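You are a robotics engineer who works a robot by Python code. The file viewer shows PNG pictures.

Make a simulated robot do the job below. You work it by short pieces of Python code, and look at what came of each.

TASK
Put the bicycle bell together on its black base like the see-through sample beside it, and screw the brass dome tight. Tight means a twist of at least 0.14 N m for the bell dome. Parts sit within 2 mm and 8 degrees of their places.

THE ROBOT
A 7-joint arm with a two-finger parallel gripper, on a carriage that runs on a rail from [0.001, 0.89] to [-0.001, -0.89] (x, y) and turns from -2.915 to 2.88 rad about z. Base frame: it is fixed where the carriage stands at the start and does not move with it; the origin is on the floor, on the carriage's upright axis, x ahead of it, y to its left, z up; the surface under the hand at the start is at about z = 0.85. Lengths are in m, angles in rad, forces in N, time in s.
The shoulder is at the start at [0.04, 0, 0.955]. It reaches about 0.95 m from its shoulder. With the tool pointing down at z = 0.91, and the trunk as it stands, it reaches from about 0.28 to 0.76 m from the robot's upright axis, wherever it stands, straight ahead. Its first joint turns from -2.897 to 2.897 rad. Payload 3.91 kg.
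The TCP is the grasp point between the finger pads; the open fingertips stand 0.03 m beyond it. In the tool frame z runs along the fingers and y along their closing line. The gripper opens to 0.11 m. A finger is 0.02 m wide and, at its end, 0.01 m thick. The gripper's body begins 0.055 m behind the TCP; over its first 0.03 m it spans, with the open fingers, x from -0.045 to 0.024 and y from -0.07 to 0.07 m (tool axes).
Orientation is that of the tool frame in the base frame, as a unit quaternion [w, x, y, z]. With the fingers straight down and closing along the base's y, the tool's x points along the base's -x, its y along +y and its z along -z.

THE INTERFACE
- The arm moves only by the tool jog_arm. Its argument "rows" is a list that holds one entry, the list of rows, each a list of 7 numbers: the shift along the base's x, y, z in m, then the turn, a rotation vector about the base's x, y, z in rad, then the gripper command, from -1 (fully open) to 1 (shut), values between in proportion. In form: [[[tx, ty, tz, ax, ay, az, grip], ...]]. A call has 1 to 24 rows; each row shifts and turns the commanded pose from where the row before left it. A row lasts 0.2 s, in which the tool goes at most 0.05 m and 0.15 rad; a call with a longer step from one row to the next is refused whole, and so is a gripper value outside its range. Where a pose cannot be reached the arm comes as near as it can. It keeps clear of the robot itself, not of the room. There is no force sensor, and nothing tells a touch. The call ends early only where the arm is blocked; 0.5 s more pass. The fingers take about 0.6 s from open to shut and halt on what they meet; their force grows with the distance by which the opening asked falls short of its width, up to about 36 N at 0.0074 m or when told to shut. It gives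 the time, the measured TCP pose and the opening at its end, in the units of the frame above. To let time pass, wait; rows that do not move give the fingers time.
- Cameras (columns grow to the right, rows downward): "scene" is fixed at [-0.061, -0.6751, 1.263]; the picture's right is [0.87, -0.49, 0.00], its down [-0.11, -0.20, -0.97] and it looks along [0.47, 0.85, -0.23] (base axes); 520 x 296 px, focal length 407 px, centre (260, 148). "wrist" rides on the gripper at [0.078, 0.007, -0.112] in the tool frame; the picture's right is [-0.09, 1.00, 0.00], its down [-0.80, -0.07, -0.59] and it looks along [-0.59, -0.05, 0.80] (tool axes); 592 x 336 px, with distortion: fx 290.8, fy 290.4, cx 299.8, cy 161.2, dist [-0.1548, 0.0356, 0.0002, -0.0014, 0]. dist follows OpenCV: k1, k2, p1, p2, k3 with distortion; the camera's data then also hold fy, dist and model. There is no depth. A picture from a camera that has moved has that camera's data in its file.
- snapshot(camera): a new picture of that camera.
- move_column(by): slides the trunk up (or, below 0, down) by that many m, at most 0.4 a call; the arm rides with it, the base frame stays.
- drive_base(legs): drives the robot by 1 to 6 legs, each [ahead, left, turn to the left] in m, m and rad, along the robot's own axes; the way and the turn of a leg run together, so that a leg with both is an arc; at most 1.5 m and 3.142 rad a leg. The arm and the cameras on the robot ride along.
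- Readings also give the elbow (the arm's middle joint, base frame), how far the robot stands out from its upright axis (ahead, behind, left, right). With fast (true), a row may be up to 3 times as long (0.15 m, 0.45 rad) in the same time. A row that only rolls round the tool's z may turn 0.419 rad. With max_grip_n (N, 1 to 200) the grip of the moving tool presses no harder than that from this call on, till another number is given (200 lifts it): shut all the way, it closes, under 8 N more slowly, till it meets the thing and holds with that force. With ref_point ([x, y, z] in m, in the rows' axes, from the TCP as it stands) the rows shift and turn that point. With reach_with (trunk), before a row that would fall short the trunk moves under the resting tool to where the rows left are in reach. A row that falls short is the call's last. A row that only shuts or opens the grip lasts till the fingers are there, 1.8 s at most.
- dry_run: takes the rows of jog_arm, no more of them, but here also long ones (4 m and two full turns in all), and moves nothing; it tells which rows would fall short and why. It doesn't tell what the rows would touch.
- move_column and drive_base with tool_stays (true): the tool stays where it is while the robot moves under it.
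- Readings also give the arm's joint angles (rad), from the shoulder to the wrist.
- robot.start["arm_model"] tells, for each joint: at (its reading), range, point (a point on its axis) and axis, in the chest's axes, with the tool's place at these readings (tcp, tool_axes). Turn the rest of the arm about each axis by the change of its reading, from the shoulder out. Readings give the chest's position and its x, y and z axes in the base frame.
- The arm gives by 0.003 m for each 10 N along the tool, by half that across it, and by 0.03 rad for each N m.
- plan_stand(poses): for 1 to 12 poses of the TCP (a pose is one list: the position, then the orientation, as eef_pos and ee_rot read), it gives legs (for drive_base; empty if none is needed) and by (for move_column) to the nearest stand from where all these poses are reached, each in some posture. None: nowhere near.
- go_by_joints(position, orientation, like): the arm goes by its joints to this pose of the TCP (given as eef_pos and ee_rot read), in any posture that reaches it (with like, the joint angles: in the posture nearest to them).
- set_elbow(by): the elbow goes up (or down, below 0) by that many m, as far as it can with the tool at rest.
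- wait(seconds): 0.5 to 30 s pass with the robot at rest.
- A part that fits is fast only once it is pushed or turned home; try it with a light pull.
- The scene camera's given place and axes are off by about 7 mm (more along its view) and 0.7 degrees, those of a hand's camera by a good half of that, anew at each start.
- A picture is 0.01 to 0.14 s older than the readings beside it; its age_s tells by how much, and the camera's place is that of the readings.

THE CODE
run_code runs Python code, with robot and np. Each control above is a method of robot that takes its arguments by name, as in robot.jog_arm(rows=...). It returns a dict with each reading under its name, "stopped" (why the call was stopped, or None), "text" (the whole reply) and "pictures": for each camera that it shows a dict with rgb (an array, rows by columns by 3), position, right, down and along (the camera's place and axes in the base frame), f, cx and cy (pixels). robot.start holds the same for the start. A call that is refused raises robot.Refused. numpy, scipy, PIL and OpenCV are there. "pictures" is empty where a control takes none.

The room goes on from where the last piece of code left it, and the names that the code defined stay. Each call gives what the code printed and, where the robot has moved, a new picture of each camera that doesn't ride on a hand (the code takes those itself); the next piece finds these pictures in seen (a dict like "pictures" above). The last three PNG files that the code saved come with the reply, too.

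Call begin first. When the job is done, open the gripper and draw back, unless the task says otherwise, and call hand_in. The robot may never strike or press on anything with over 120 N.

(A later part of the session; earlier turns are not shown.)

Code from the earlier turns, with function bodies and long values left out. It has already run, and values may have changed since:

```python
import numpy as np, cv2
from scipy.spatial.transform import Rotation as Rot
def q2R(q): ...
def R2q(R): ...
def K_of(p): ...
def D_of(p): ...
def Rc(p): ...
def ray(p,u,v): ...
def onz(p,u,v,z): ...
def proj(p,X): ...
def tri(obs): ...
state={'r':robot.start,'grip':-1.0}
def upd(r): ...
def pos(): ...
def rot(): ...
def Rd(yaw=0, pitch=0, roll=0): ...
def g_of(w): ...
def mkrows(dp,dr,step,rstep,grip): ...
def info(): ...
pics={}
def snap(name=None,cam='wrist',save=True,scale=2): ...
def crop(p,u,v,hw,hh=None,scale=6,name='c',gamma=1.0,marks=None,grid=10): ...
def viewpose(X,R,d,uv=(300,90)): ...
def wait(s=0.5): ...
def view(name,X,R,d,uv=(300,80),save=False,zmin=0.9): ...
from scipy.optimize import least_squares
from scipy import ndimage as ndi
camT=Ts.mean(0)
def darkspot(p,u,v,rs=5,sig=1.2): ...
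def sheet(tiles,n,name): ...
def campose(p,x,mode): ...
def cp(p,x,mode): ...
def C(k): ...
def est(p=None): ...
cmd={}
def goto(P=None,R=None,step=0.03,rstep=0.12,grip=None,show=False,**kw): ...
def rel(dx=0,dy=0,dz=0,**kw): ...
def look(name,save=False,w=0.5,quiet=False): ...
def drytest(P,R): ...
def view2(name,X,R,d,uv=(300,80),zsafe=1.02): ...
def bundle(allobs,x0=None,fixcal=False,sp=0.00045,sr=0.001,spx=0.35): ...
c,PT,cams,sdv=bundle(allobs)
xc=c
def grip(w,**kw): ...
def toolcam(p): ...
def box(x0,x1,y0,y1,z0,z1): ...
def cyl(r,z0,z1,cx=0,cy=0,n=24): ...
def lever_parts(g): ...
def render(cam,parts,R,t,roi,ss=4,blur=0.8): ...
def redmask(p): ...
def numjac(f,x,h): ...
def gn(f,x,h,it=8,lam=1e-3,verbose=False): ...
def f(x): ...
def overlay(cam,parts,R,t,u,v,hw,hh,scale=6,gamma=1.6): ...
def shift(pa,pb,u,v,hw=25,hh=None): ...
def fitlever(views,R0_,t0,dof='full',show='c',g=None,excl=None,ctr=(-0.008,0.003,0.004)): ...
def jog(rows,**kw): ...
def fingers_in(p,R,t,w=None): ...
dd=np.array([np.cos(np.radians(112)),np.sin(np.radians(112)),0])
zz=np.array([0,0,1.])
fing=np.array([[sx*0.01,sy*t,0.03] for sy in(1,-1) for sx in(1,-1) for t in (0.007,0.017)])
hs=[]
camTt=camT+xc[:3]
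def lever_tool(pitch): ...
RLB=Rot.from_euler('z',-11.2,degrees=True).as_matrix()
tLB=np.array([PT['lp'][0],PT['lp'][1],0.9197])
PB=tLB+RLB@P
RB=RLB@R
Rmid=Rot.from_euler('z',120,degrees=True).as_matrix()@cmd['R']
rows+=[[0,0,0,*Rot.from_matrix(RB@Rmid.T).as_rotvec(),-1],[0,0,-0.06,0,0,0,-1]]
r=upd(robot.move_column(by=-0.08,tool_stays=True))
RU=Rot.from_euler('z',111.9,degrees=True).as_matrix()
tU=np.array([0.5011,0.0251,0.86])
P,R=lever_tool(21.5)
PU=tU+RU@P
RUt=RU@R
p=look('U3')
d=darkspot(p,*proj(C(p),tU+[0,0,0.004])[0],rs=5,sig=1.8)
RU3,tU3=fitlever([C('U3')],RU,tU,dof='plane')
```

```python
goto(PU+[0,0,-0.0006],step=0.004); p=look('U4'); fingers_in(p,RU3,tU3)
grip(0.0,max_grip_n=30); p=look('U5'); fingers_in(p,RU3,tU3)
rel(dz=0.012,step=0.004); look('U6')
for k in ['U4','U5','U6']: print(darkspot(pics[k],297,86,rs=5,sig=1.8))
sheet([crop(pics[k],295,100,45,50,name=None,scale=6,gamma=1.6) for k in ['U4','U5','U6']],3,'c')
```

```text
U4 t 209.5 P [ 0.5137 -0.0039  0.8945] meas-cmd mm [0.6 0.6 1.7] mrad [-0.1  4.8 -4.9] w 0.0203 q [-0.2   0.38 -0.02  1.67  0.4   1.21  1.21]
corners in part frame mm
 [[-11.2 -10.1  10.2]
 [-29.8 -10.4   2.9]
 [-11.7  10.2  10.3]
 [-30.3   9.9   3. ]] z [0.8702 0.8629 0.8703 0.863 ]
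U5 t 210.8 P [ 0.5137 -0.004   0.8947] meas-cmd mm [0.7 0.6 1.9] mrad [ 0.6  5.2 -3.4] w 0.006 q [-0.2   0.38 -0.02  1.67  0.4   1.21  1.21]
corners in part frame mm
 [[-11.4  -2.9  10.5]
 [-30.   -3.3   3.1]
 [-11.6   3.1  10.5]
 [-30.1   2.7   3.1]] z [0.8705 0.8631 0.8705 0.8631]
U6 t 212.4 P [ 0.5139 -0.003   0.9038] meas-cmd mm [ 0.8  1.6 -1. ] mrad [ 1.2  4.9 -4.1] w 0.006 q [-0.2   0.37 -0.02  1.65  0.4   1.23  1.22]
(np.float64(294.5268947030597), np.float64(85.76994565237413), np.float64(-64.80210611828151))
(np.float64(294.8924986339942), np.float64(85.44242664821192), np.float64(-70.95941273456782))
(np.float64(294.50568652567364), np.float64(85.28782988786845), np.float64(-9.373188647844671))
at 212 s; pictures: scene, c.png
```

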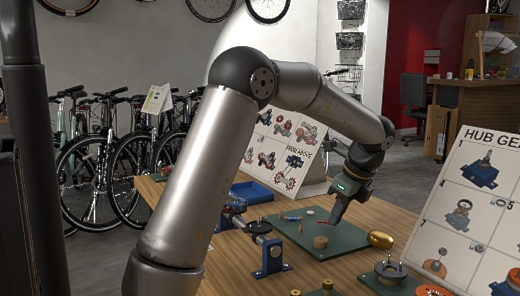

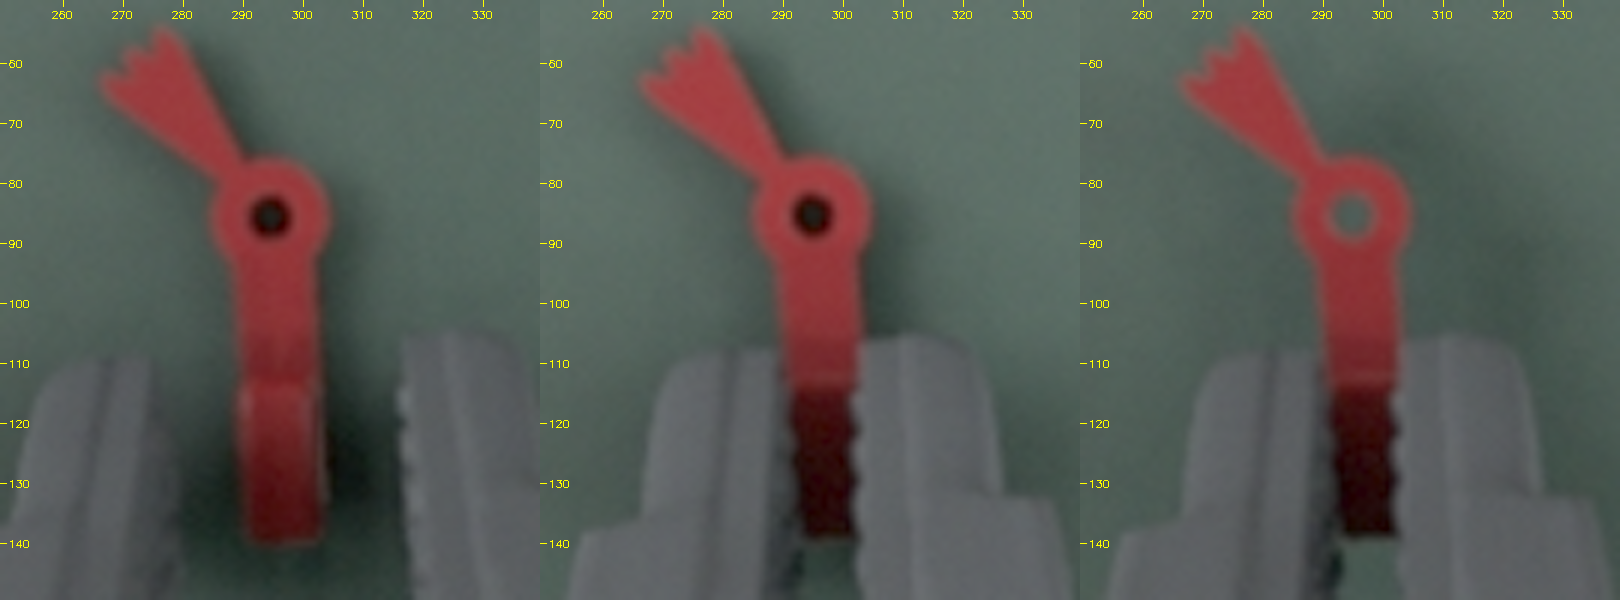

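```python
p=pics['U5']; P,R=est(p); hole_uv=np.array([294.9,85.45])
th=onz(C(p),*hole_uv,0.864)-[0,0,0.004]
yawL=np.arctan2(R[1,1],R[0,1])+np.pi/2
RUh=Rot.from_euler('z',yawL).as_matrix(); print(np.degrees(yawL))
RLt=R.T@RUh; tLt=R.T@(th-P); print(tLt)
def toolfor(Rp,tp,Rh,thh):
    R=Rp@Rh.T; return tp-R@thh,R
PB,RB=toolfor(RLB,tLB,RLt,tLt); print(PB)
rel(dz=0.06); goto([0.43,0.0,1.02])
for a in (80,80): goto(None,Rot.from_euler('z',a,degrees=True).as_matrix()@cmd['R'],rstep=0.14)
goto([0.36,-0.01,1.02],RB,rstep=0.14)
goto(PB+[0,0,0.06]); goto(PB+[0,0,0.033],step=0.01); p=look('V1')
def marks(p,names=('lp','gp','pt','t+','t-')): return proj(C(p),[PT[n] for n in names])
crop(p,295,70,60,60,name='c',scale=8,gamma=2.0,marks=marks(p))
```

```text
111.70393599143242
[ 1.62585206e-02 -8.72355826e-05  4.37921357e-02]
[ 0.252172   -0.01113715  0.95440687]
V1 t 225.4 P [ 0.2518 -0.0098  0.9881] meas-cmd mm [-0.3  1.4  0.7] mrad [-2.5 -3.  -5.3] w 0.006 q [-0.82 -0.46  0.05  2.29 -0.34  1.14 -1.95]
at 225 s; pictures: scene, c.png
```

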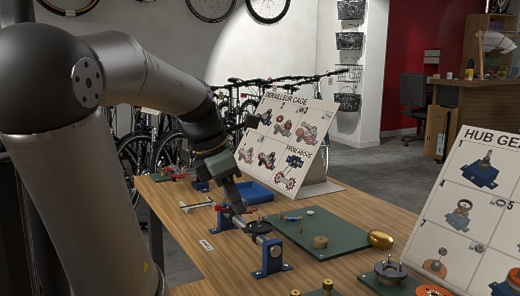

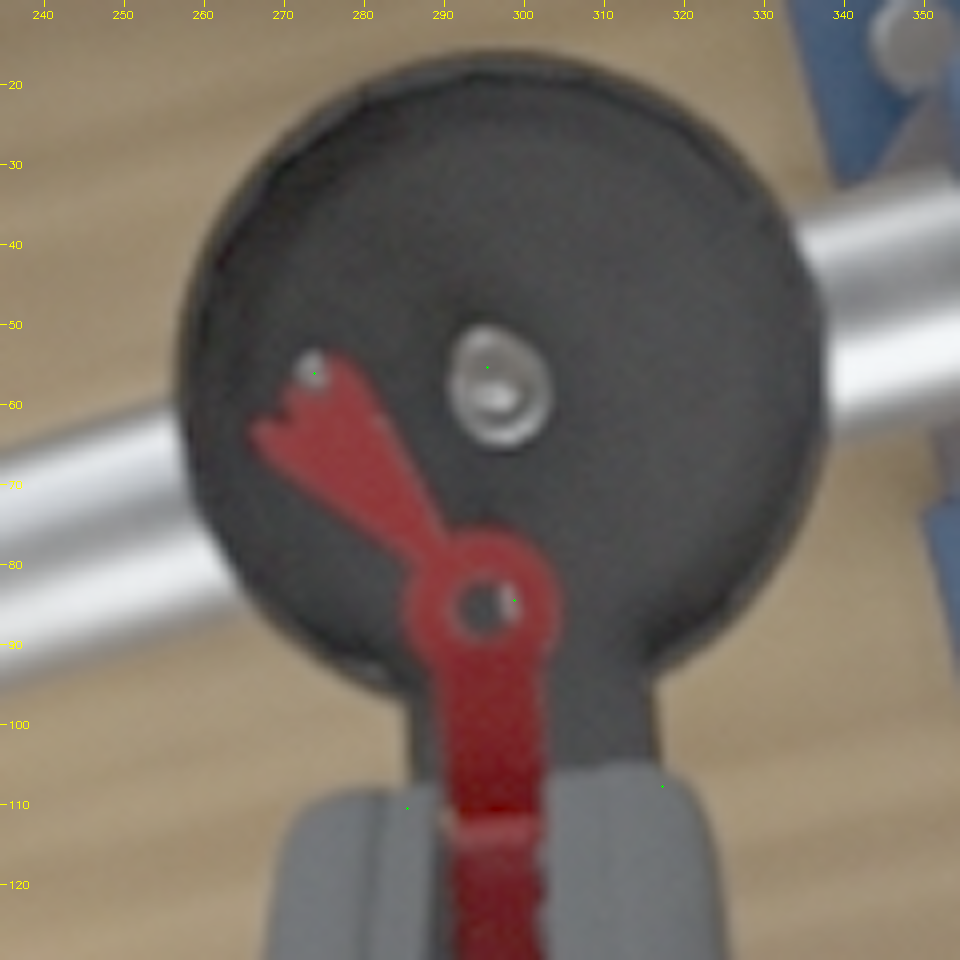

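```python
def gray(p): 
    return (p['rgb'].astype(float)/255).mean(2)
def circfit(cam,c0,r0,z,angs,sign=1,rng=0.0025,img=None,fixr=None,minstr=0.01):
    g=ndi.gaussian_filter(gray(cam) if img is None else img,0.5)
    c=np.array(c0[:2],float); r=r0
    for it in range(3):
        pts=[]
        rr=np.linspace(r-rng,r+rng,51)
        for a in np.radians(angs):
            X=np.c_[c[0]+rr*np.cos(a),c[1]+rr*np.sin(a),np.full(51,z)]; uv=proj(cam,X)
            if uv[:,1].min()<1 or uv[:,1].max()>330: continue
            prof=ndi.map_coordinates(g,[uv[:,1],uv[:,0]],order=3,mode='nearest'); d=np.gradient(prof)*sign
            i=d.argmax()
            if i in(0,50) or prof[min(50,i+8)]*sign-prof[max(0,i-8)]*sign<minstr: continue
            off=0.5*(d[i-1]-d[i+1])/(d[i-1]-2*d[i]+d[i+1]); rho=rr[i]+off*(rr[1]-rr[0])
            pts.append([c[0]+rho*np.cos(a),c[1]+rho*np.sin(a)])
        pts=np.array(pts)
        s=least_squares(lambda x:np.r_[np.linalg.norm(pts-x[:2],axis=1)-x[2],0 if fixr is None else 100*(x[2]-fixr)]*1000,[c[0],c[1],r],loss='cauchy',f_scale=0.15,x_scale=0.001)
        c=s.x[:2]; r=s.x[2]; rng=max(0.0012,rng*0.6)
    return c,r,np.median(np.abs(s.fun[:-1])),len(pts)
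rimang=np.arange(-11-140,-11+141,4)
def rim(cam,c0=(0.2994,-0.0204),**kw): return circfit(cam,c0,0.0265,0.9227,rimang,**kw)
for k in ['B0','B-45']: print(k,rim(cams[k]))
print('V1',rim(C('V1')))
rel(dz=-0.012,dy=-0.0014,step=0.004); p=look('V2'); print(rim(C(p)))
crop(p,295,70,60,60,name='c',scale=8,gamma=2.0,marks=marks(p))
```

```text
B0 (array([ 0.29998274, -0.02050735]), np.float64(0.027273738169884418), np.float64(0.04014738072553349), 68)
B-45 (array([ 0.29981244, -0.02094829]), np.float64(0.0274457345344215), np.float64(0.08043441115721667), 65)
V1 (array([ 0.29970908, -0.02054698]), np.float64(0.027228342565551972), np.float64(0.04829857861276404), 71)
V2 t 227.2 P [ 0.2513 -0.0116  0.975 ] meas-cmd mm [-0.9  0.9 -0.4] mrad [-3.4 -3.  -5.3] w 0.006 q [-0.82 -0.46  0.05  2.32 -0.34  1.11 -1.94]
(array([ 0.29990548, -0.02057415]), np.float64(0.027100699781821353), np.float64(0.043213166830362304), 71)
at 227 s; pictures: scene, c.png
```

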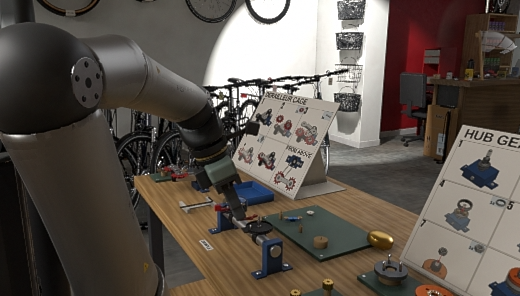

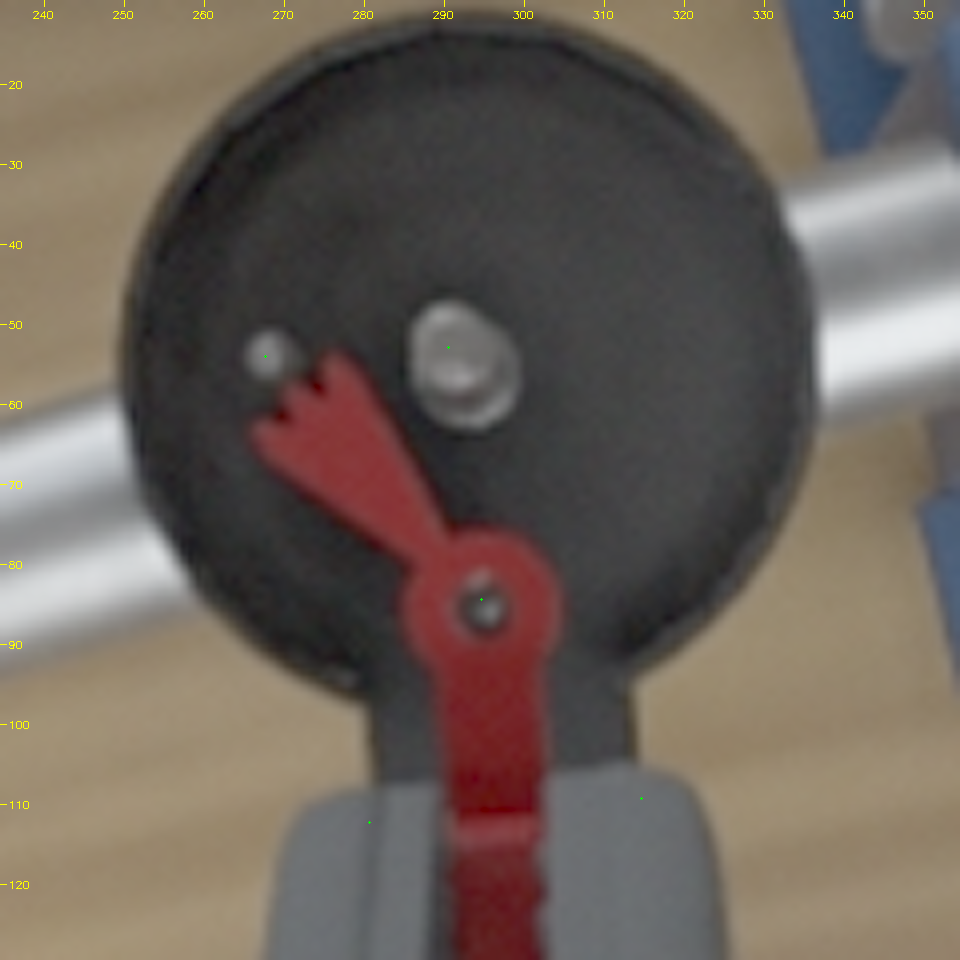

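```python
rel(dy=0.009,dx=0.001,step=0.004); p=look('V3'); cam=C(p); rc=rim(cam); print(rc)
for n,r0 in [('lp',0.0016),('gp',0.0014)]:
    cc=circfit(cam,PT[n],r0,PT[n][2],np.arange(0,360,15),sign=-1,rng=0.001); print(n,cc,(cc[0]-rc[0])*1000,(PT[n][:2]-rc[0])*1000)
uv=marks(p)
sheet([crop(p,*np.round(uv[i]).astype(int),12,12,name=None,scale=20,gamma=2.0,marks=uv,grid=5) for i in range(3)],3,'c')
```

```text
V3 t 228.5 P [ 0.253  -0.0023  0.9752] meas-cmd mm [-0.2  1.2 -0.2] mrad [-2.3 -3.5 -5.1] w 0.006 q [-0.82 -0.44  0.07  2.31 -0.34  1.11 -1.92]
(array([ 0.3010379 , -0.02004907]), np.float64(0.02715640540561355), np.float64(0.04716981188498254), 71)
lp (array([ 0.28308859, -0.01685443]), np.float64(0.0007367264427269077), np.float64(0.09622650275922974), 24) [-17.94930966   3.1946415 ] [-18.14860973   3.08275044]
gp (array([ 0.30597044, -0.00656467]), np.float64(0.0010718921165523319), np.float64(0.0373912014257293), 24) [ 4.93253976 13.4844022 ] [ 3.58364945 13.34776502]
at 229 s; pictures: scene, c.png
```

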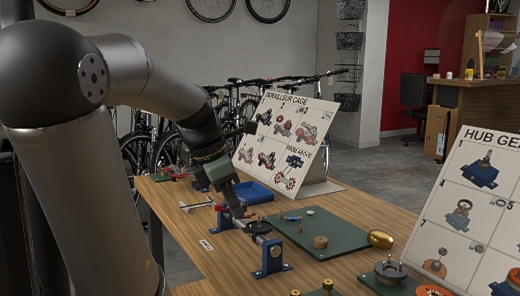

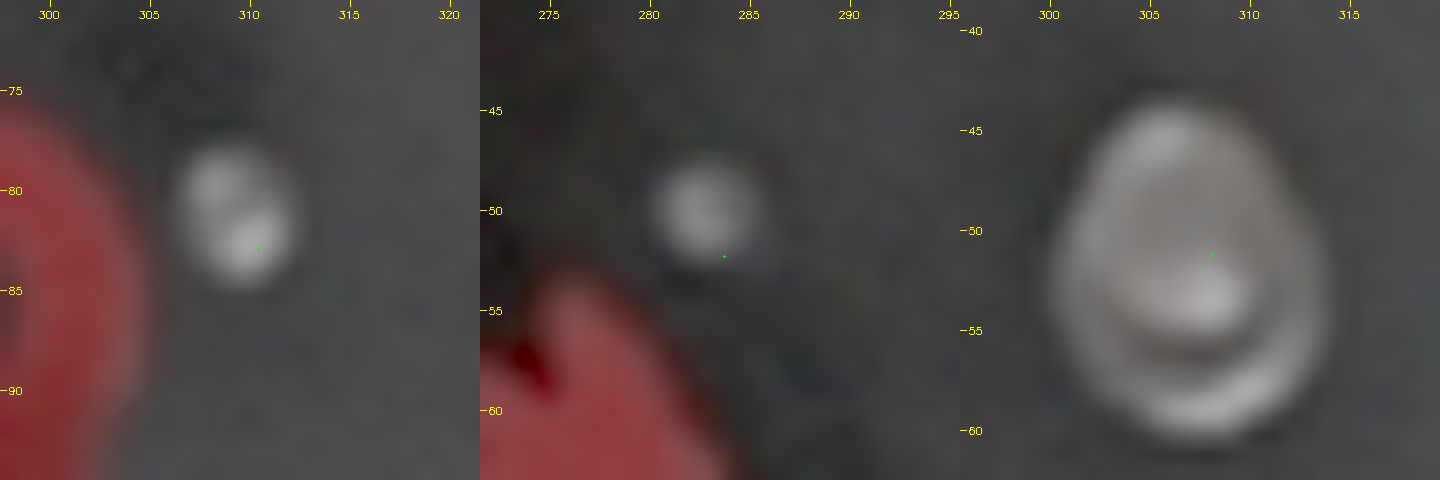

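```python
print((onz(cam,309.3,81.3,0.928)[:2]-rc[0])*1000)
OFF={'lp':np.array([-16.8,3.25])/1000,'gp':np.array([4.93,13.5])/1000,'pt':np.array([-0.15,-0.1])/1000}
RIMR=0.02715
def measure(p,pin,th_tool,rimf=None):
    # th_tool: point on the part's axis (bottom) in the tool frame
    cam=C(p); P,R=est(p); c,r,m,n=(rimf or rim)(cam)
    X=P+R@th_tool
    return (c+OFF[pin]-X[:2]),X[2],r,m
def servo(pin,th_tool,tol=0.00012,n=8,gain=0.9,rimf=None,name='sv'):
    for i in range(n):
        p=look(name,quiet=True); e,z,r,m=measure(p,pin,th_tool,rimf)
        print('err mm',np.round(e*1000,2),'z %.4f'%z,'rim r %.2f'%(r*1000),'cmd',np.round(cmd['P']*1000,2))
        if np.linalg.norm(e)<tol or i==n-1: break
        rel(*(gain*e))
    return p,e
goto(PB+[0,-0.001,0.012],step=0.004)
p,e=servo('lp',tLt)
crop(p,295,75,35,35,name='c',scale=12,gamma=2.0)
```

```text
[-17.01504766   3.45892741]
err mm [1.13 0.69] z 0.9328 rim r 27.25 cmd [252.17 -12.14 966.41]
err mm [ 0.61 -0.24] z 0.9325 rim r 27.20 cmd [253.19 -11.52 966.41]
err mm [ 0.61 -0.21] z 0.9325 rim r 27.20 cmd [253.73 -11.73 966.41]
err mm [-0.37  0.26] z 0.9328 rim r 27.08 cmd [254.28 -11.92 966.41]
err mm [-0.25  0.28] z 0.9326 rim r 27.16 cmd [253.95 -11.69 966.41]
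err mm [-0.24  0.3 ] z 0.9326 rim r 27.17 cmd [253.72 -11.43 966.41]
err mm [-0.27  0.3 ] z 0.9326 rim r 27.17 cmd [253.5  -11.17 966.41]
err mm [ 0.12 -1.1 ] z 0.9325 rim r 27.13 cmd [253.26 -10.9  966.41]
at 237 s; pictures: scene, c.png
```

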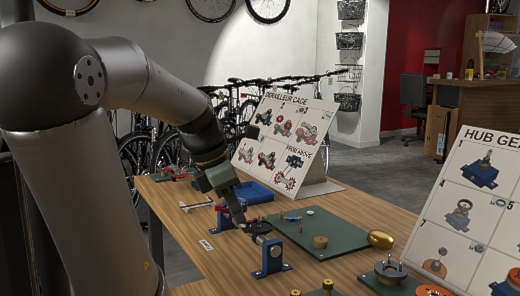

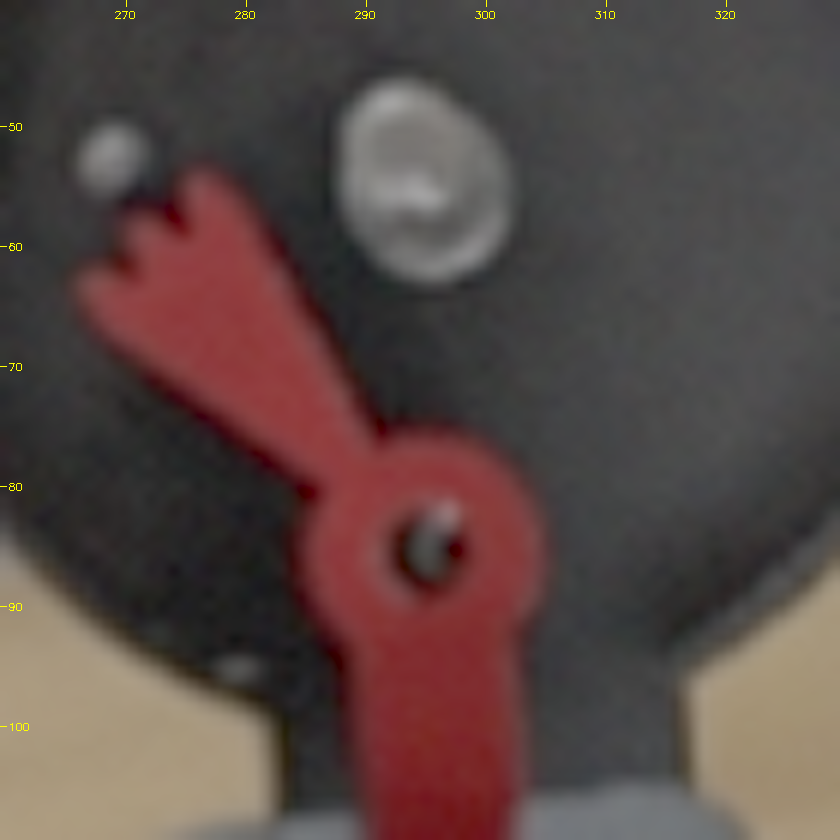

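```python
def approach(T,back=(-0.002,0.003,0.003),n=3):
    b=np.array(back); g=state['grip']
    rows=[[*map(float,T+b-cmd['P']),0,0,0,g],[0,0,0,0,0,0,g]]+[[*map(float,-b/n),0,0,0,g]]*n
    jog(rows)
def servo2(pin,th_tool,tol=0.00012,n=8,gain=0.9,rimf=None,name='sv',back=(-0.002,0.003,0.003),nn=3):
    T=cmd['P'].copy()
    for i in range(n):
        approach(T,back,nn)
        p=look(name,quiet=True); e,z,r,m=measure(p,pin,th_tool,rimf)
        print('err mm',np.round(e*1000,2),'z %.4f'%z,'rim r %.2f'%(r*1000),'cmd',np.round(cmd['P']*1000,2))
        if np.linalg.norm(e)<tol or i==n-1: break
        T[:2]+=gain*e
    return p,e
OFF['lp']=np.array([-16.9,3.35])/1000
rel(dy=-0.0008,dz=-0.002)
p,e=servo2('lp',tLt)
crop(p,295,75,35,35,name='c',scale=12,gamma=2.0)
```

```text
err mm [0.45 0.43] z 0.9305 rim r 27.19 cmd [253.26 -11.7  964.41]
err mm [ 0.01 -0.52] z 0.9298 rim r 27.26 cmd [253.67 -11.31 964.41]
err mm [-0.58  0.05] z 0.9302 rim r 27.09 cmd [253.67 -11.78 964.41]
err mm [-0.91  0.31] z 0.9298 rim r 27.10 cmd [253.15 -11.74 964.41]
err mm [-0.81 -1.72] z 0.9307 rim r 27.16 cmd [252.33 -11.46 964.41]
err mm [0.02 1.15] z 0.9286 rim r 27.04 cmd [251.6  -13.01 964.41]
err mm [ 0.97 -0.12] z 0.9295 rim r 27.12 cmd [251.61 -11.98 964.41]
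err mm [ 0.7  -0.55] z 0.9296 rim r 27.11 cmd [252.49 -12.09 964.41]
at 252 s; pictures: scene, c.png
```

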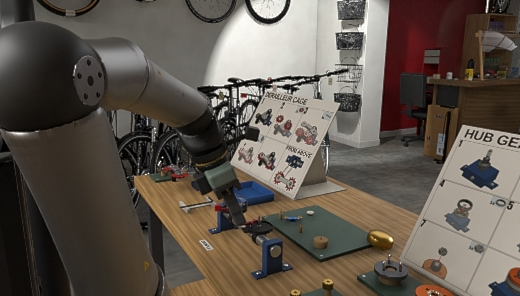

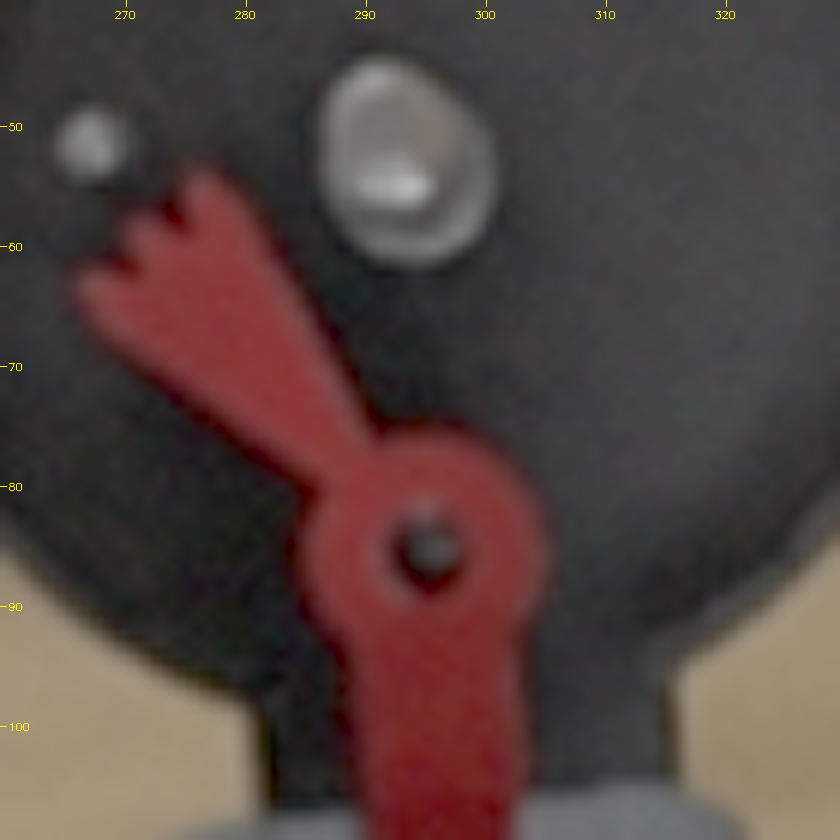

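```python
import datetime
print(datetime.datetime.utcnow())
def column(by):
    r=upd(robot.move_column(by=float(by))); cmd['P']=cmd['P']+[0,0,by]
    if r['stopped']: print('STOPPED',r['stopped'])
    return r
def servo3(pin,th_tool,tol=0.00018,n=25,gain=0.55,rimf=None,name='sv',verbose=True):
    log=[]
    for i in range(n):
        p=look(name,quiet=True); e,z,r,m=measure(p,pin,th_tool,rimf); log.append('(%.2f,%.2f)'%tuple(e*1000))
        if np.linalg.norm(e)<tol or i==n-1: break
        rel(*(gain*e))
    if verbose: print(' '.join(log))
    print('err mm',np.round(e*1000,2),'z %.4f'%z,'rim r %.2f'%(r*1000),'cmd',np.round(cmd['P']*1000,2))
    return p,e
for by in (0.002,0.002,-0.002):
    p=look('sv',quiet=True); e,z,r,m=measure(p,'lp',tLt); print(np.round(e*1000,2),'z %.4f'%z,r,p['chest'],p['q'])
    column(by)
p=look('sv',quiet=True); e,z,r,m=measure(p,'lp',tLt); print(np.round(e*1000,2),'z %.4f'%z,r,p['chest'],p['q'])
p,e=servo3('lp',tLt)
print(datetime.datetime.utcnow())
```

```text
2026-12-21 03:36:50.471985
[ 0.7  -0.54] z 0.9296 0.027114685203494145 [-0.0014 -0.1709  0.8754] [-0.813 -0.45   0.059  2.347 -0.349  1.08  -1.929]
[ 0.7  -0.52] z 0.9316 0.0271231522641669 [-0.0014 -0.1709  0.8754] [-0.813 -0.452  0.058  2.342 -0.347  1.086 -1.93 ]
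[ 0.71 -0.52] z 0.9337 0.027141380106028103 [-3.000e-04 -1.707e-01  8.778e-01] [-0.826 -0.452  0.051  2.344 -0.353  1.086 -1.923]
[ 0.79 -0.5 ] z 0.9324 0.027241357155187836 [-3.000e-04 -1.707e-01  8.778e-01] [-0.826 -0.45   0.051  2.349 -0.354  1.079 -1.922]
(0.81,-0.50) (0.28,-0.17) (-0.13,0.20) (-0.15,0.18) (-0.15,0.19) (-0.15,0.19) (0.56,0.42) (0.09,-0.48) (0.10,-0.46) (0.70,0.48) (-0.84,0.02) (0.16,-0.42) (-0.76,0.09) (-0.22,-0.19) (-0.20,-0.20) (-0.23,-0.21) (-0.23,-0.22) (-0.23,-0.22) (0.54,0.08) (0.56,0.09) (0.55,0.08) (0.04,-0.82) (0.60,0.11) (-0.19,0.63) (0.53,0.08)
err mm [0.53 0.08] z 0.9301 rim r 26.98 cmd [253.31 -12.72 966.41]
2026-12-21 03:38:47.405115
at 279 s; pictures: scene
```

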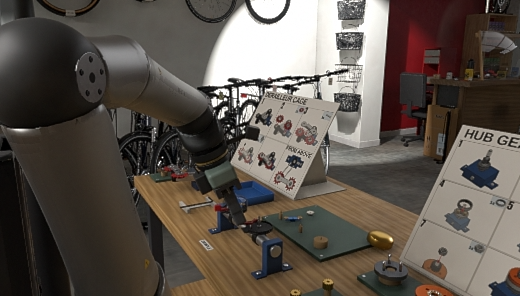

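```python
p,e=servo3('lp',tLt,tol=0.00025,n=30,gain=0.6)
pref=p; tiles=[crop(p,290,75,30,30,name=None,scale=8,gamma=2.0)]
if np.linalg.norm(e)<0.00025:
    for by in (-0.002,-0.001,-0.001):
        column(by); p=look('sv',quiet=True); e,z,r,m=measure(p,'lp',tLt)
        print(np.round(e*1000,2),'z %.4f'%z,'r %.2f'%(r*1000),'hub shift',shift(pref,p,295,88,8),'w',p['w'])
        tiles.append(crop(p,290,75,30,30,name=None,scale=8,gamma=2.0))
sheet(tiles,2,'c')
```

```text
(0.50,0.09) (-0.27,0.60) (-0.26,0.63) (0.05,-0.78) (-0.83,-0.27) (0.18,-0.72) (-0.27,0.65) (0.26,0.38) (-0.23,-0.54) (0.40,0.43) (-0.16,-0.48) (-0.14,-0.47) (0.29,0.45) (0.28,0.44) (0.79,-0.98) (0.41,0.46) (0.40,0.46) (-0.21,-0.47) (-0.21,-0.47) (0.46,0.49) (0.33,0.42) (-0.09,-0.43) (0.40,0.47) (-0.17,-0.45) (-0.15,-0.43) (-1.00,0.08) (-0.48,0.98) (0.35,0.49) (-0.04,-0.39) (-1.56,-0.78)
err mm [-1.56 -0.78] z 0.9314 rim r 27.02 cmd [253.65 -12.34 966.41]
at 307 s; pictures: scene, c.png
```

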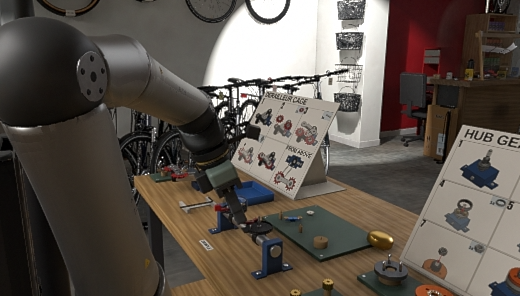

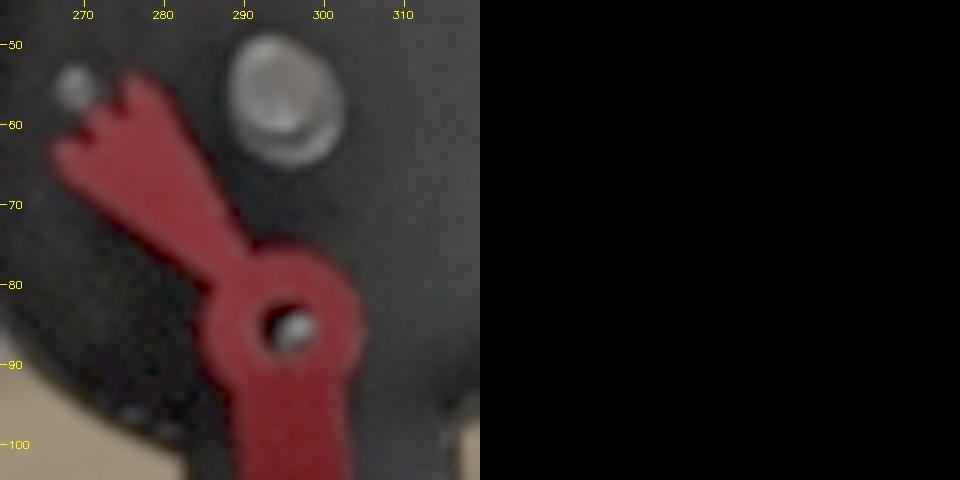

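```python
rng=np.random.default_rng(1)
def servo4(pin,th_tool,tol=0.00025,n=25,rimf=None,name='sv',yawj=0.012,zj=0.0007,meas=None):
    log=[]; R_=cmd['R'].copy(); X0=cmd['P']+R_@th_tool; hist=[]; Xc=X0.copy(); last=None
    for i in range(n):
        p=look(name,quiet=True); e,z,r,m=(meas or measure)(p,pin,th_tool,rimf); log.append('(%.2f,%.2f)'%tuple(e*1000))
        if np.linalg.norm(e)<tol or i==n-1: break
        hist.append(Xc[:2]+e); tgt=np.mean(hist[-4:],0)
        Xc=np.r_[tgt,X0[2]+rng.uniform(-zj,zj)]
        Rn=Rot.from_euler('z',rng.uniform(-yawj,yawj)).as_matrix()@R_
        goto(Xc-Rn@th_tool,Rn)
    print(' '.join(log))
    print('err mm',np.round(e*1000,2),'z %.4f'%z,'rim r %.2f'%(r*1000),'cmd',np.round(cmd['P']*1000,2))
    return p,e
rel(dx=-0.0006,dy=0.0,dz=0.001)
p,e=servo4('lp',tLt,tol=0.00025,n=30)
pref=p; tiles=[crop(p,290,75,30,30,name=None,scale=8,gamma=2.0)]
if np.linalg.norm(e)<0.00025:
    for by in (-0.002,-0.001,-0.001):
        column(by); p=look('sv',quiet=True); e,z,r,m=measure(p,'lp',tLt)
        print(np.round(e*1000,2),'z %.4f'%z,'r %.2f'%(r*1000),'hub shift',shift(pref,p,295,88,8),'w',p['w'])
        tiles.append(crop(p,290,75,30,30,name=None,scale=8,gamma=2.0))
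sheet(tiles,2,'c')
```

```text
(-0.01,-0.34) (-0.05,-0.49) (0.34,0.38) (-0.04,-0.30) (0.39,0.57) (-0.00,-0.13)
err mm [-0.   -0.13] z 0.9326 rim r 27.22 cmd [253.3  -12.43 967.48]
[-0.04 -0.12] z 0.9301 r 27.15 hub shift [0.07 0.19 0.93] w 0.006
[-0.04 -0.11] z 0.9285 r 27.05 hub shift [-0.16 -0.58  0.91] w 0.006
[ 0.08 -0.06] z 0.9286 r 27.23 hub shift [-0.54 -1.48  0.74] w 0.006
at 316 s; pictures: scene, c.png
```

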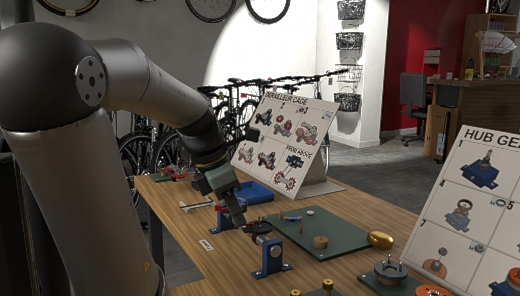

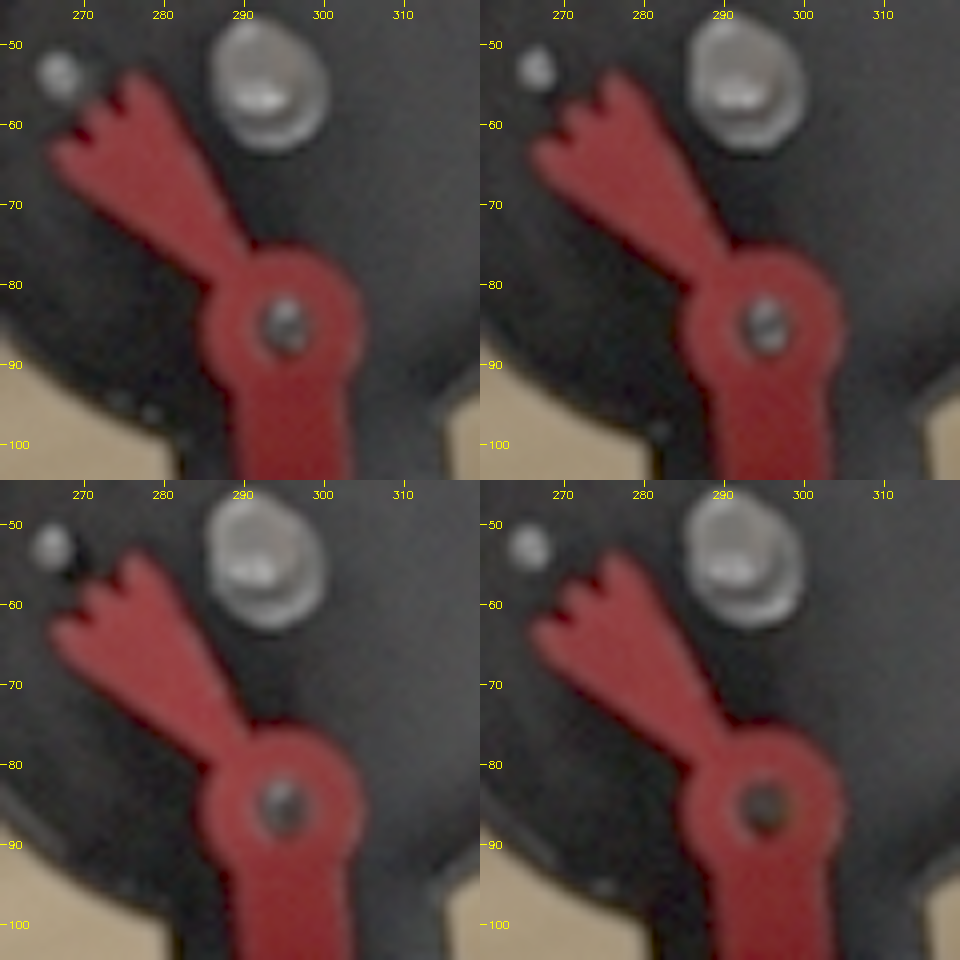

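```python
def mshift(pa,pb,fn,roi):
    a=fn(pa).astype(np.float32); b=fn(pb).astype(np.float32); u0,v0,u1,v1=roi
    W=np.array([[1,0,u0],[0,1,v0]],np.float32)
    cc,W=cv2.findTransformECC(a[v0:v1,u0:u1],b,W,cv2.MOTION_TRANSLATION,(3,100,1e-5),None,3)
    return np.round([W[0,2]-u0,W[1,2]-v0],2)
def zvis(p,z,r):
    # part height corrected by the apparent rim size
    h=C(p)['position'][2]-0.9227
    return z+h*(RIMR/r-1)
tiles=[]
for by in (-0.0015,-0.0015,-0.0015):
    column(by); p=look('sv',quiet=True); e,z,r,m=measure(p,'lp',tLt); sh=mshift(pref,p,redmask,(260,48,310,98))
    print(np.round(e*1000,2),'z %.4f zvis %.4f'%(z,zvis(p,z,r)),'shift',sh,'w',p['w'],'cmd z %.4f'%(cmd['P']+cmd['R']@tLt)[2])
    tiles.append(crop(p,290,75,30,30,name=None,scale=8,gamma=2.0))
    if np.abs(sh).max()>0.7: break
sheet(tiles,3,'c')
```

```text
[ 0.1  -0.04] z 0.9274 zvis 0.9270 shift [-0.   -0.06] w 0.006 cmd z 0.9273
[0.11 0.12] z 0.9261 zvis 0.9252 shift [ 0.02 -0.12] w 0.006 cmd z 0.9258
[0.02 0.09] z 0.9238 zvis 0.9236 shift [ 0.07 -0.05] w 0.006 cmd z 0.9243
at 319 s; pictures: scene, c.png
```

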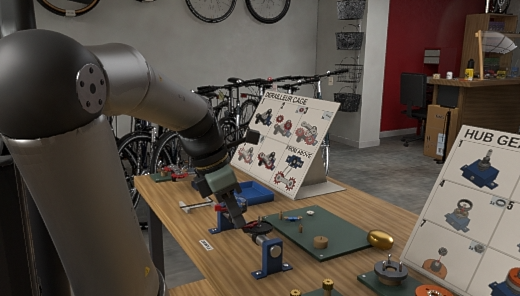

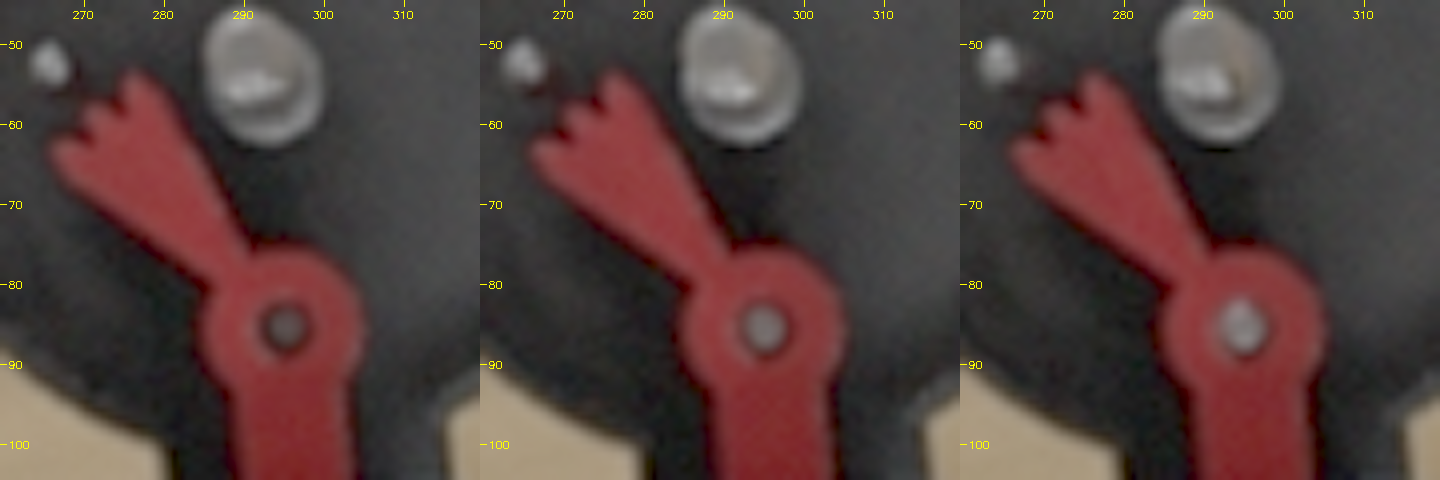

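```python
tiles=[]
for by in (-0.002,-0.0015,-0.001,-0.001):
    column(by); p=look('sv',quiet=True); e,z,r,m=measure(p,'lp',tLt); sh=mshift(pref,p,redmask,(260,48,310,98))
    print(np.round(e*1000,2),'z %.4f zvis %.4f'%(z,zvis(p,z,r)),'shift',sh,'w',p['w'],'cmd z %.4f'%(cmd['P']+cmd['R']@tLt)[2])
    tiles.append(crop(p,290,75,30,30,name=None,scale=8,gamma=2.0))
    if np.abs(sh).max()>0.7: break
sheet(tiles,2,'c')
```

```text
[0.01 0.11] z 0.9214 zvis 0.9215 shift [0.1  0.03] w 0.006 cmd z 0.9223
[-0.02  0.13] z 0.9204 zvis 0.9205 shift [ 0.1  -0.02] w 0.006 cmd z 0.9208
[-0.    0.12] z 0.9201 zvis 0.9201 shift [0.15 0.03] w 0.006 cmd z 0.9198
[0.01 0.1 ] z 0.9201 zvis 0.9200 shift [ 0.1  -0.06] w 0.006 cmd z 0.9188
at 323 s; pictures: scene, c.png
```

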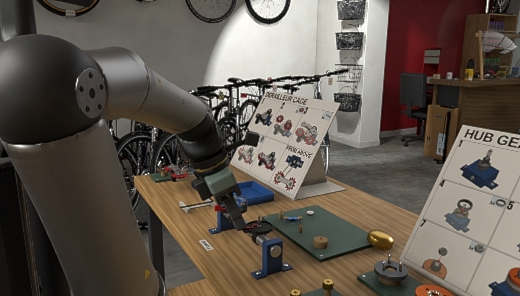

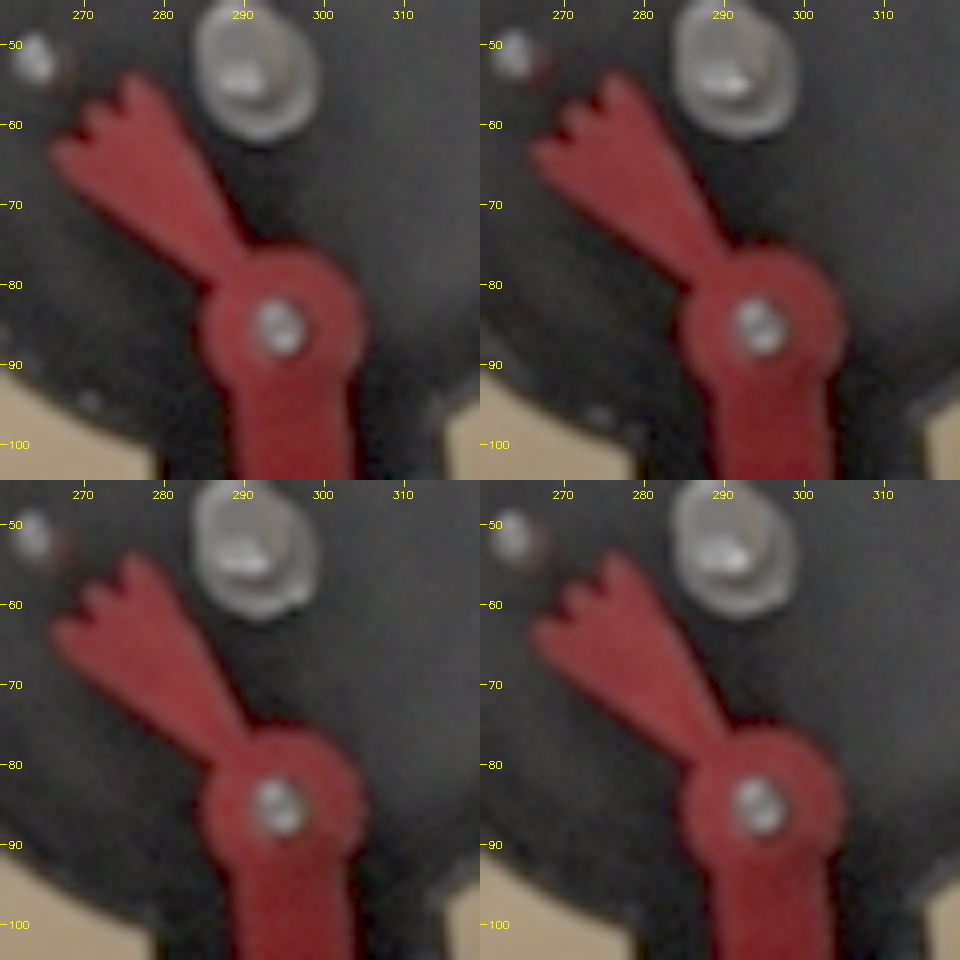

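```python
column(0.001)
grip(0.016); look('W1')
column(0.012); rel(dz=0.02,step=0.01); grip(0.04); p=look('W2')
Rl,tl=fitlever([C('W2')],RLB,tLB,dof='plane',show=None)
print(rim(C('W2')))
sheet([crop(pics[k],295,85,55,70,name=None,scale=6,gamma=2.0) for k in ['W1','W2']],2,'c')
```

```text
W1 t 325.0 P [ 0.2527 -0.0106  0.9538] meas-cmd mm [-0.6  1.8 -0.7] mrad [ 1.5  0.8 -2.1] w 0.0158 q [-0.82 -0.45  0.05  2.35 -0.35  1.08 -1.92]
W2 t 327.8 P [ 0.2526 -0.0121  0.9855] meas-cmd mm [-0.7  0.4 -0.9] mrad [ 2.5  0.2 -1.8] w 0.0395 q [-0.82 -0.46  0.04  2.3  -0.34  1.14 -1.95]
lever t [284.  -16.8 919.7] d [ 0.979 -0.203  0.   ] yaw -11.7 u [0. 0. 1.] cost 157.3
(array([ 0.3002617 , -0.02012595]), np.float64(0.027159901883515088), np.float64(0.059352014764157274), 71)
at 328 s; pictures: scene, c.png
```

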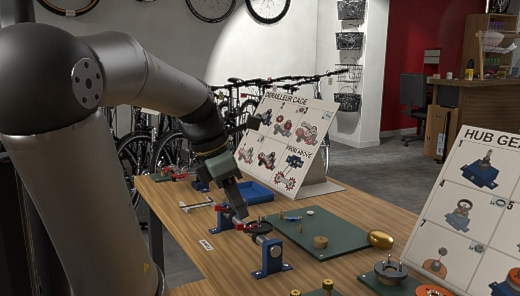

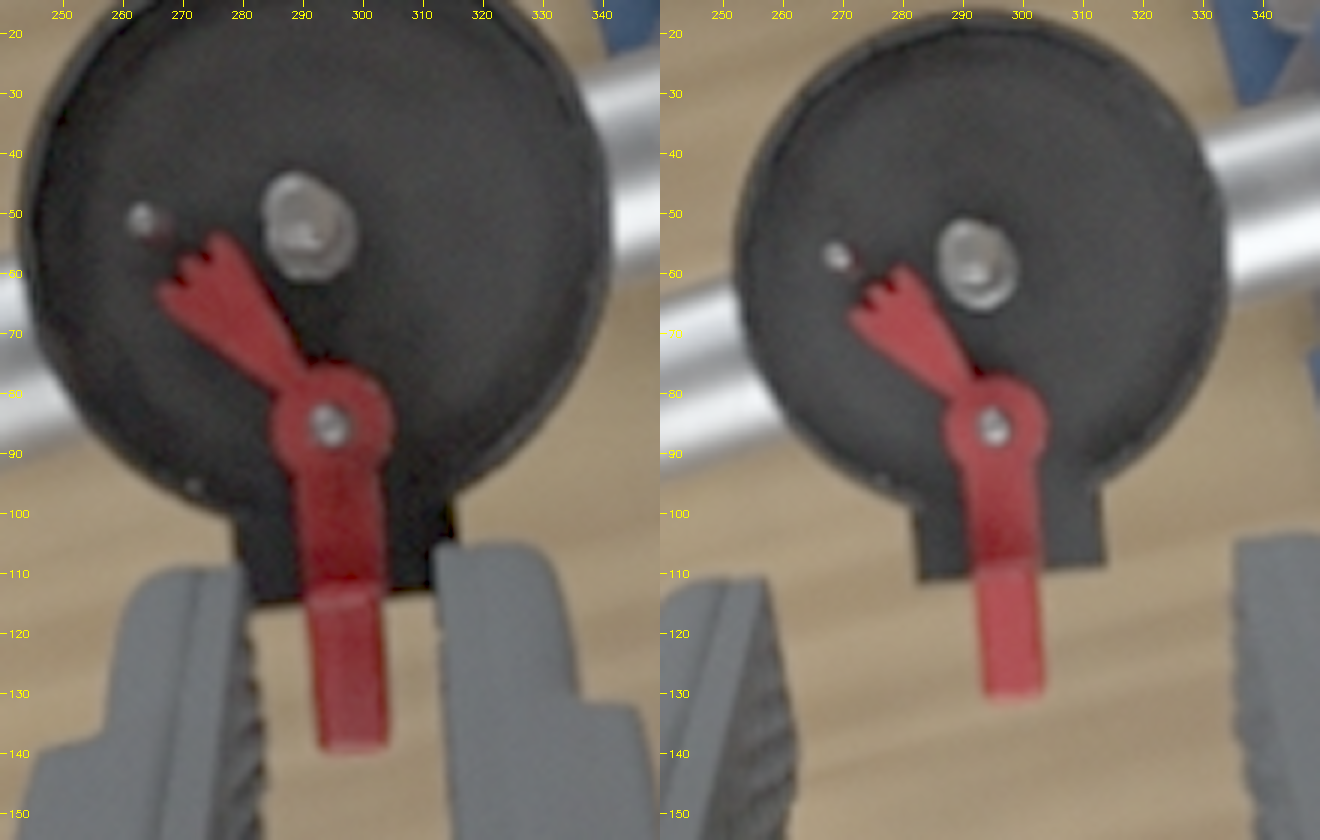

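```python
rel(dz=0.04); goto([0.36,0.0,1.03],Rd(169))
goto([0.46,0.06,1.0],Rd(90),rstep=0.14); goto([0.5,0.09,0.97],Rd(30),rstep=0.14)
G=np.array([0.5127,0.0988,0.867])
view2('G0',G,Rd(30,10),0.165,(300,70),zsafe=0.95)
d=darkspot(pics['G0'],*proj(C('G0'),G)[0],rs=5,sig=1.5); G=onz(C('G0'),d[0],d[1],0.867); print(d,G)
for R in (Rd(60,-42),Rd(-90,-42),Rd(100,-42)):
    P=viewpose(G-[0,0,0.003],R,0.175,(300,125)); print(np.round(P,3),'cam',np.round(P+R@camT,3),'tip low',(fing*[1,4,1]@R.T+P)[:,2].min(),drytest(P,R))
crop(pics['G0'],d[0],d[1],30,30,name='c',scale=14,gamma=1.2,grid=5)
```

```text
G0 t 336.6 P [0.5401 0.1155 0.9068] meas-cmd mm [-2.1  2.7  0.9] mrad [-0.3 -2.6 -6. ] w 0.0395 q [-0.76  0.66 -0.44  1.19  0.24  1.51 -0.16]
(np.float64(290.4214713733912), np.float64(65.86948381862707), np.float64(-152.45582300721935)) [0.51086932 0.09683609 0.867     ]
[0.494 0.069 0.889] cam [ 0.422 -0.043  0.92 ] tip low 0.8601031344338604 every row is in reach
[0.511 0.129 0.889] cam [0.518 0.262 0.92 ] tip low 0.8601031344338604 every row is in reach
[0.516 0.065 0.889] cam [ 0.532 -0.067  0.92 ] tip low 0.8601031344338604 every row is in reach
at 337 s; pictures: scene, c.png
```

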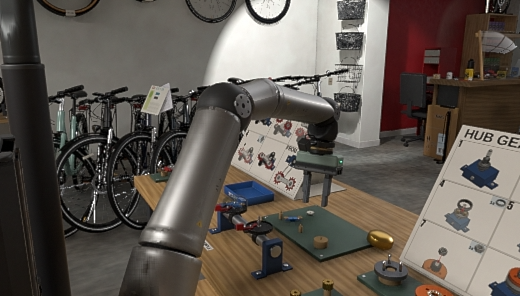

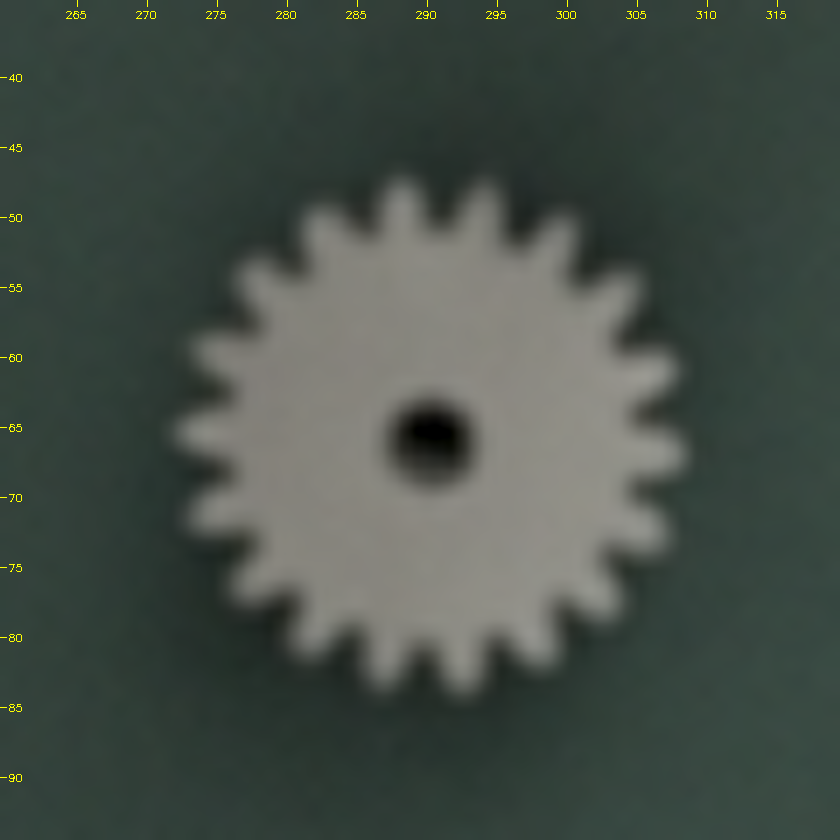

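```python
grip(0.06)
R=Rd(80,-42); P=viewpose(G-[0,0,0.003],R,0.197,(300,125)); print('tip low',(fing*[1,4,1]@R.T+P)[:,2].min(),P+R@camT)
view2('G1',G-[0,0,0.003],R,0.197,(300,125),zsafe=0.95)
p=pics['G1']; uv=proj(C(p),G)[0]
# average a few frames against grain
ims=[p['rgb'].astype(float)]
for i in range(3): wait(0.5); ims.append(snap()['rgb'].astype(float))
q=dict(p); q['rgb']=np.mean(ims,0)
crop(q,uv[0],uv[1]-4,25,18,name='c',scale=20,gamma=2.4,grid=5)
uv=proj(C(p),PT['rotor'])[0]; crop(q,uv[0],uv[1]-4,45,25,name='c1',scale=12,gamma=2.4,grid=5)
```

```text
tip low 0.8671707680157434 [ 0.47028918 -0.08525441  0.92728745]
G1 t 342.1 P [0.5001 0.0467 0.8967] meas-cmd mm [-0.4  2.   0.6] mrad [-2.9 -0.4 -3.3] w 0.0597 q [-0.36  0.26 -0.21  1.95  0.99  0.93 -1.85]
at 344 s; pictures: scene, c.png, c1.png
```

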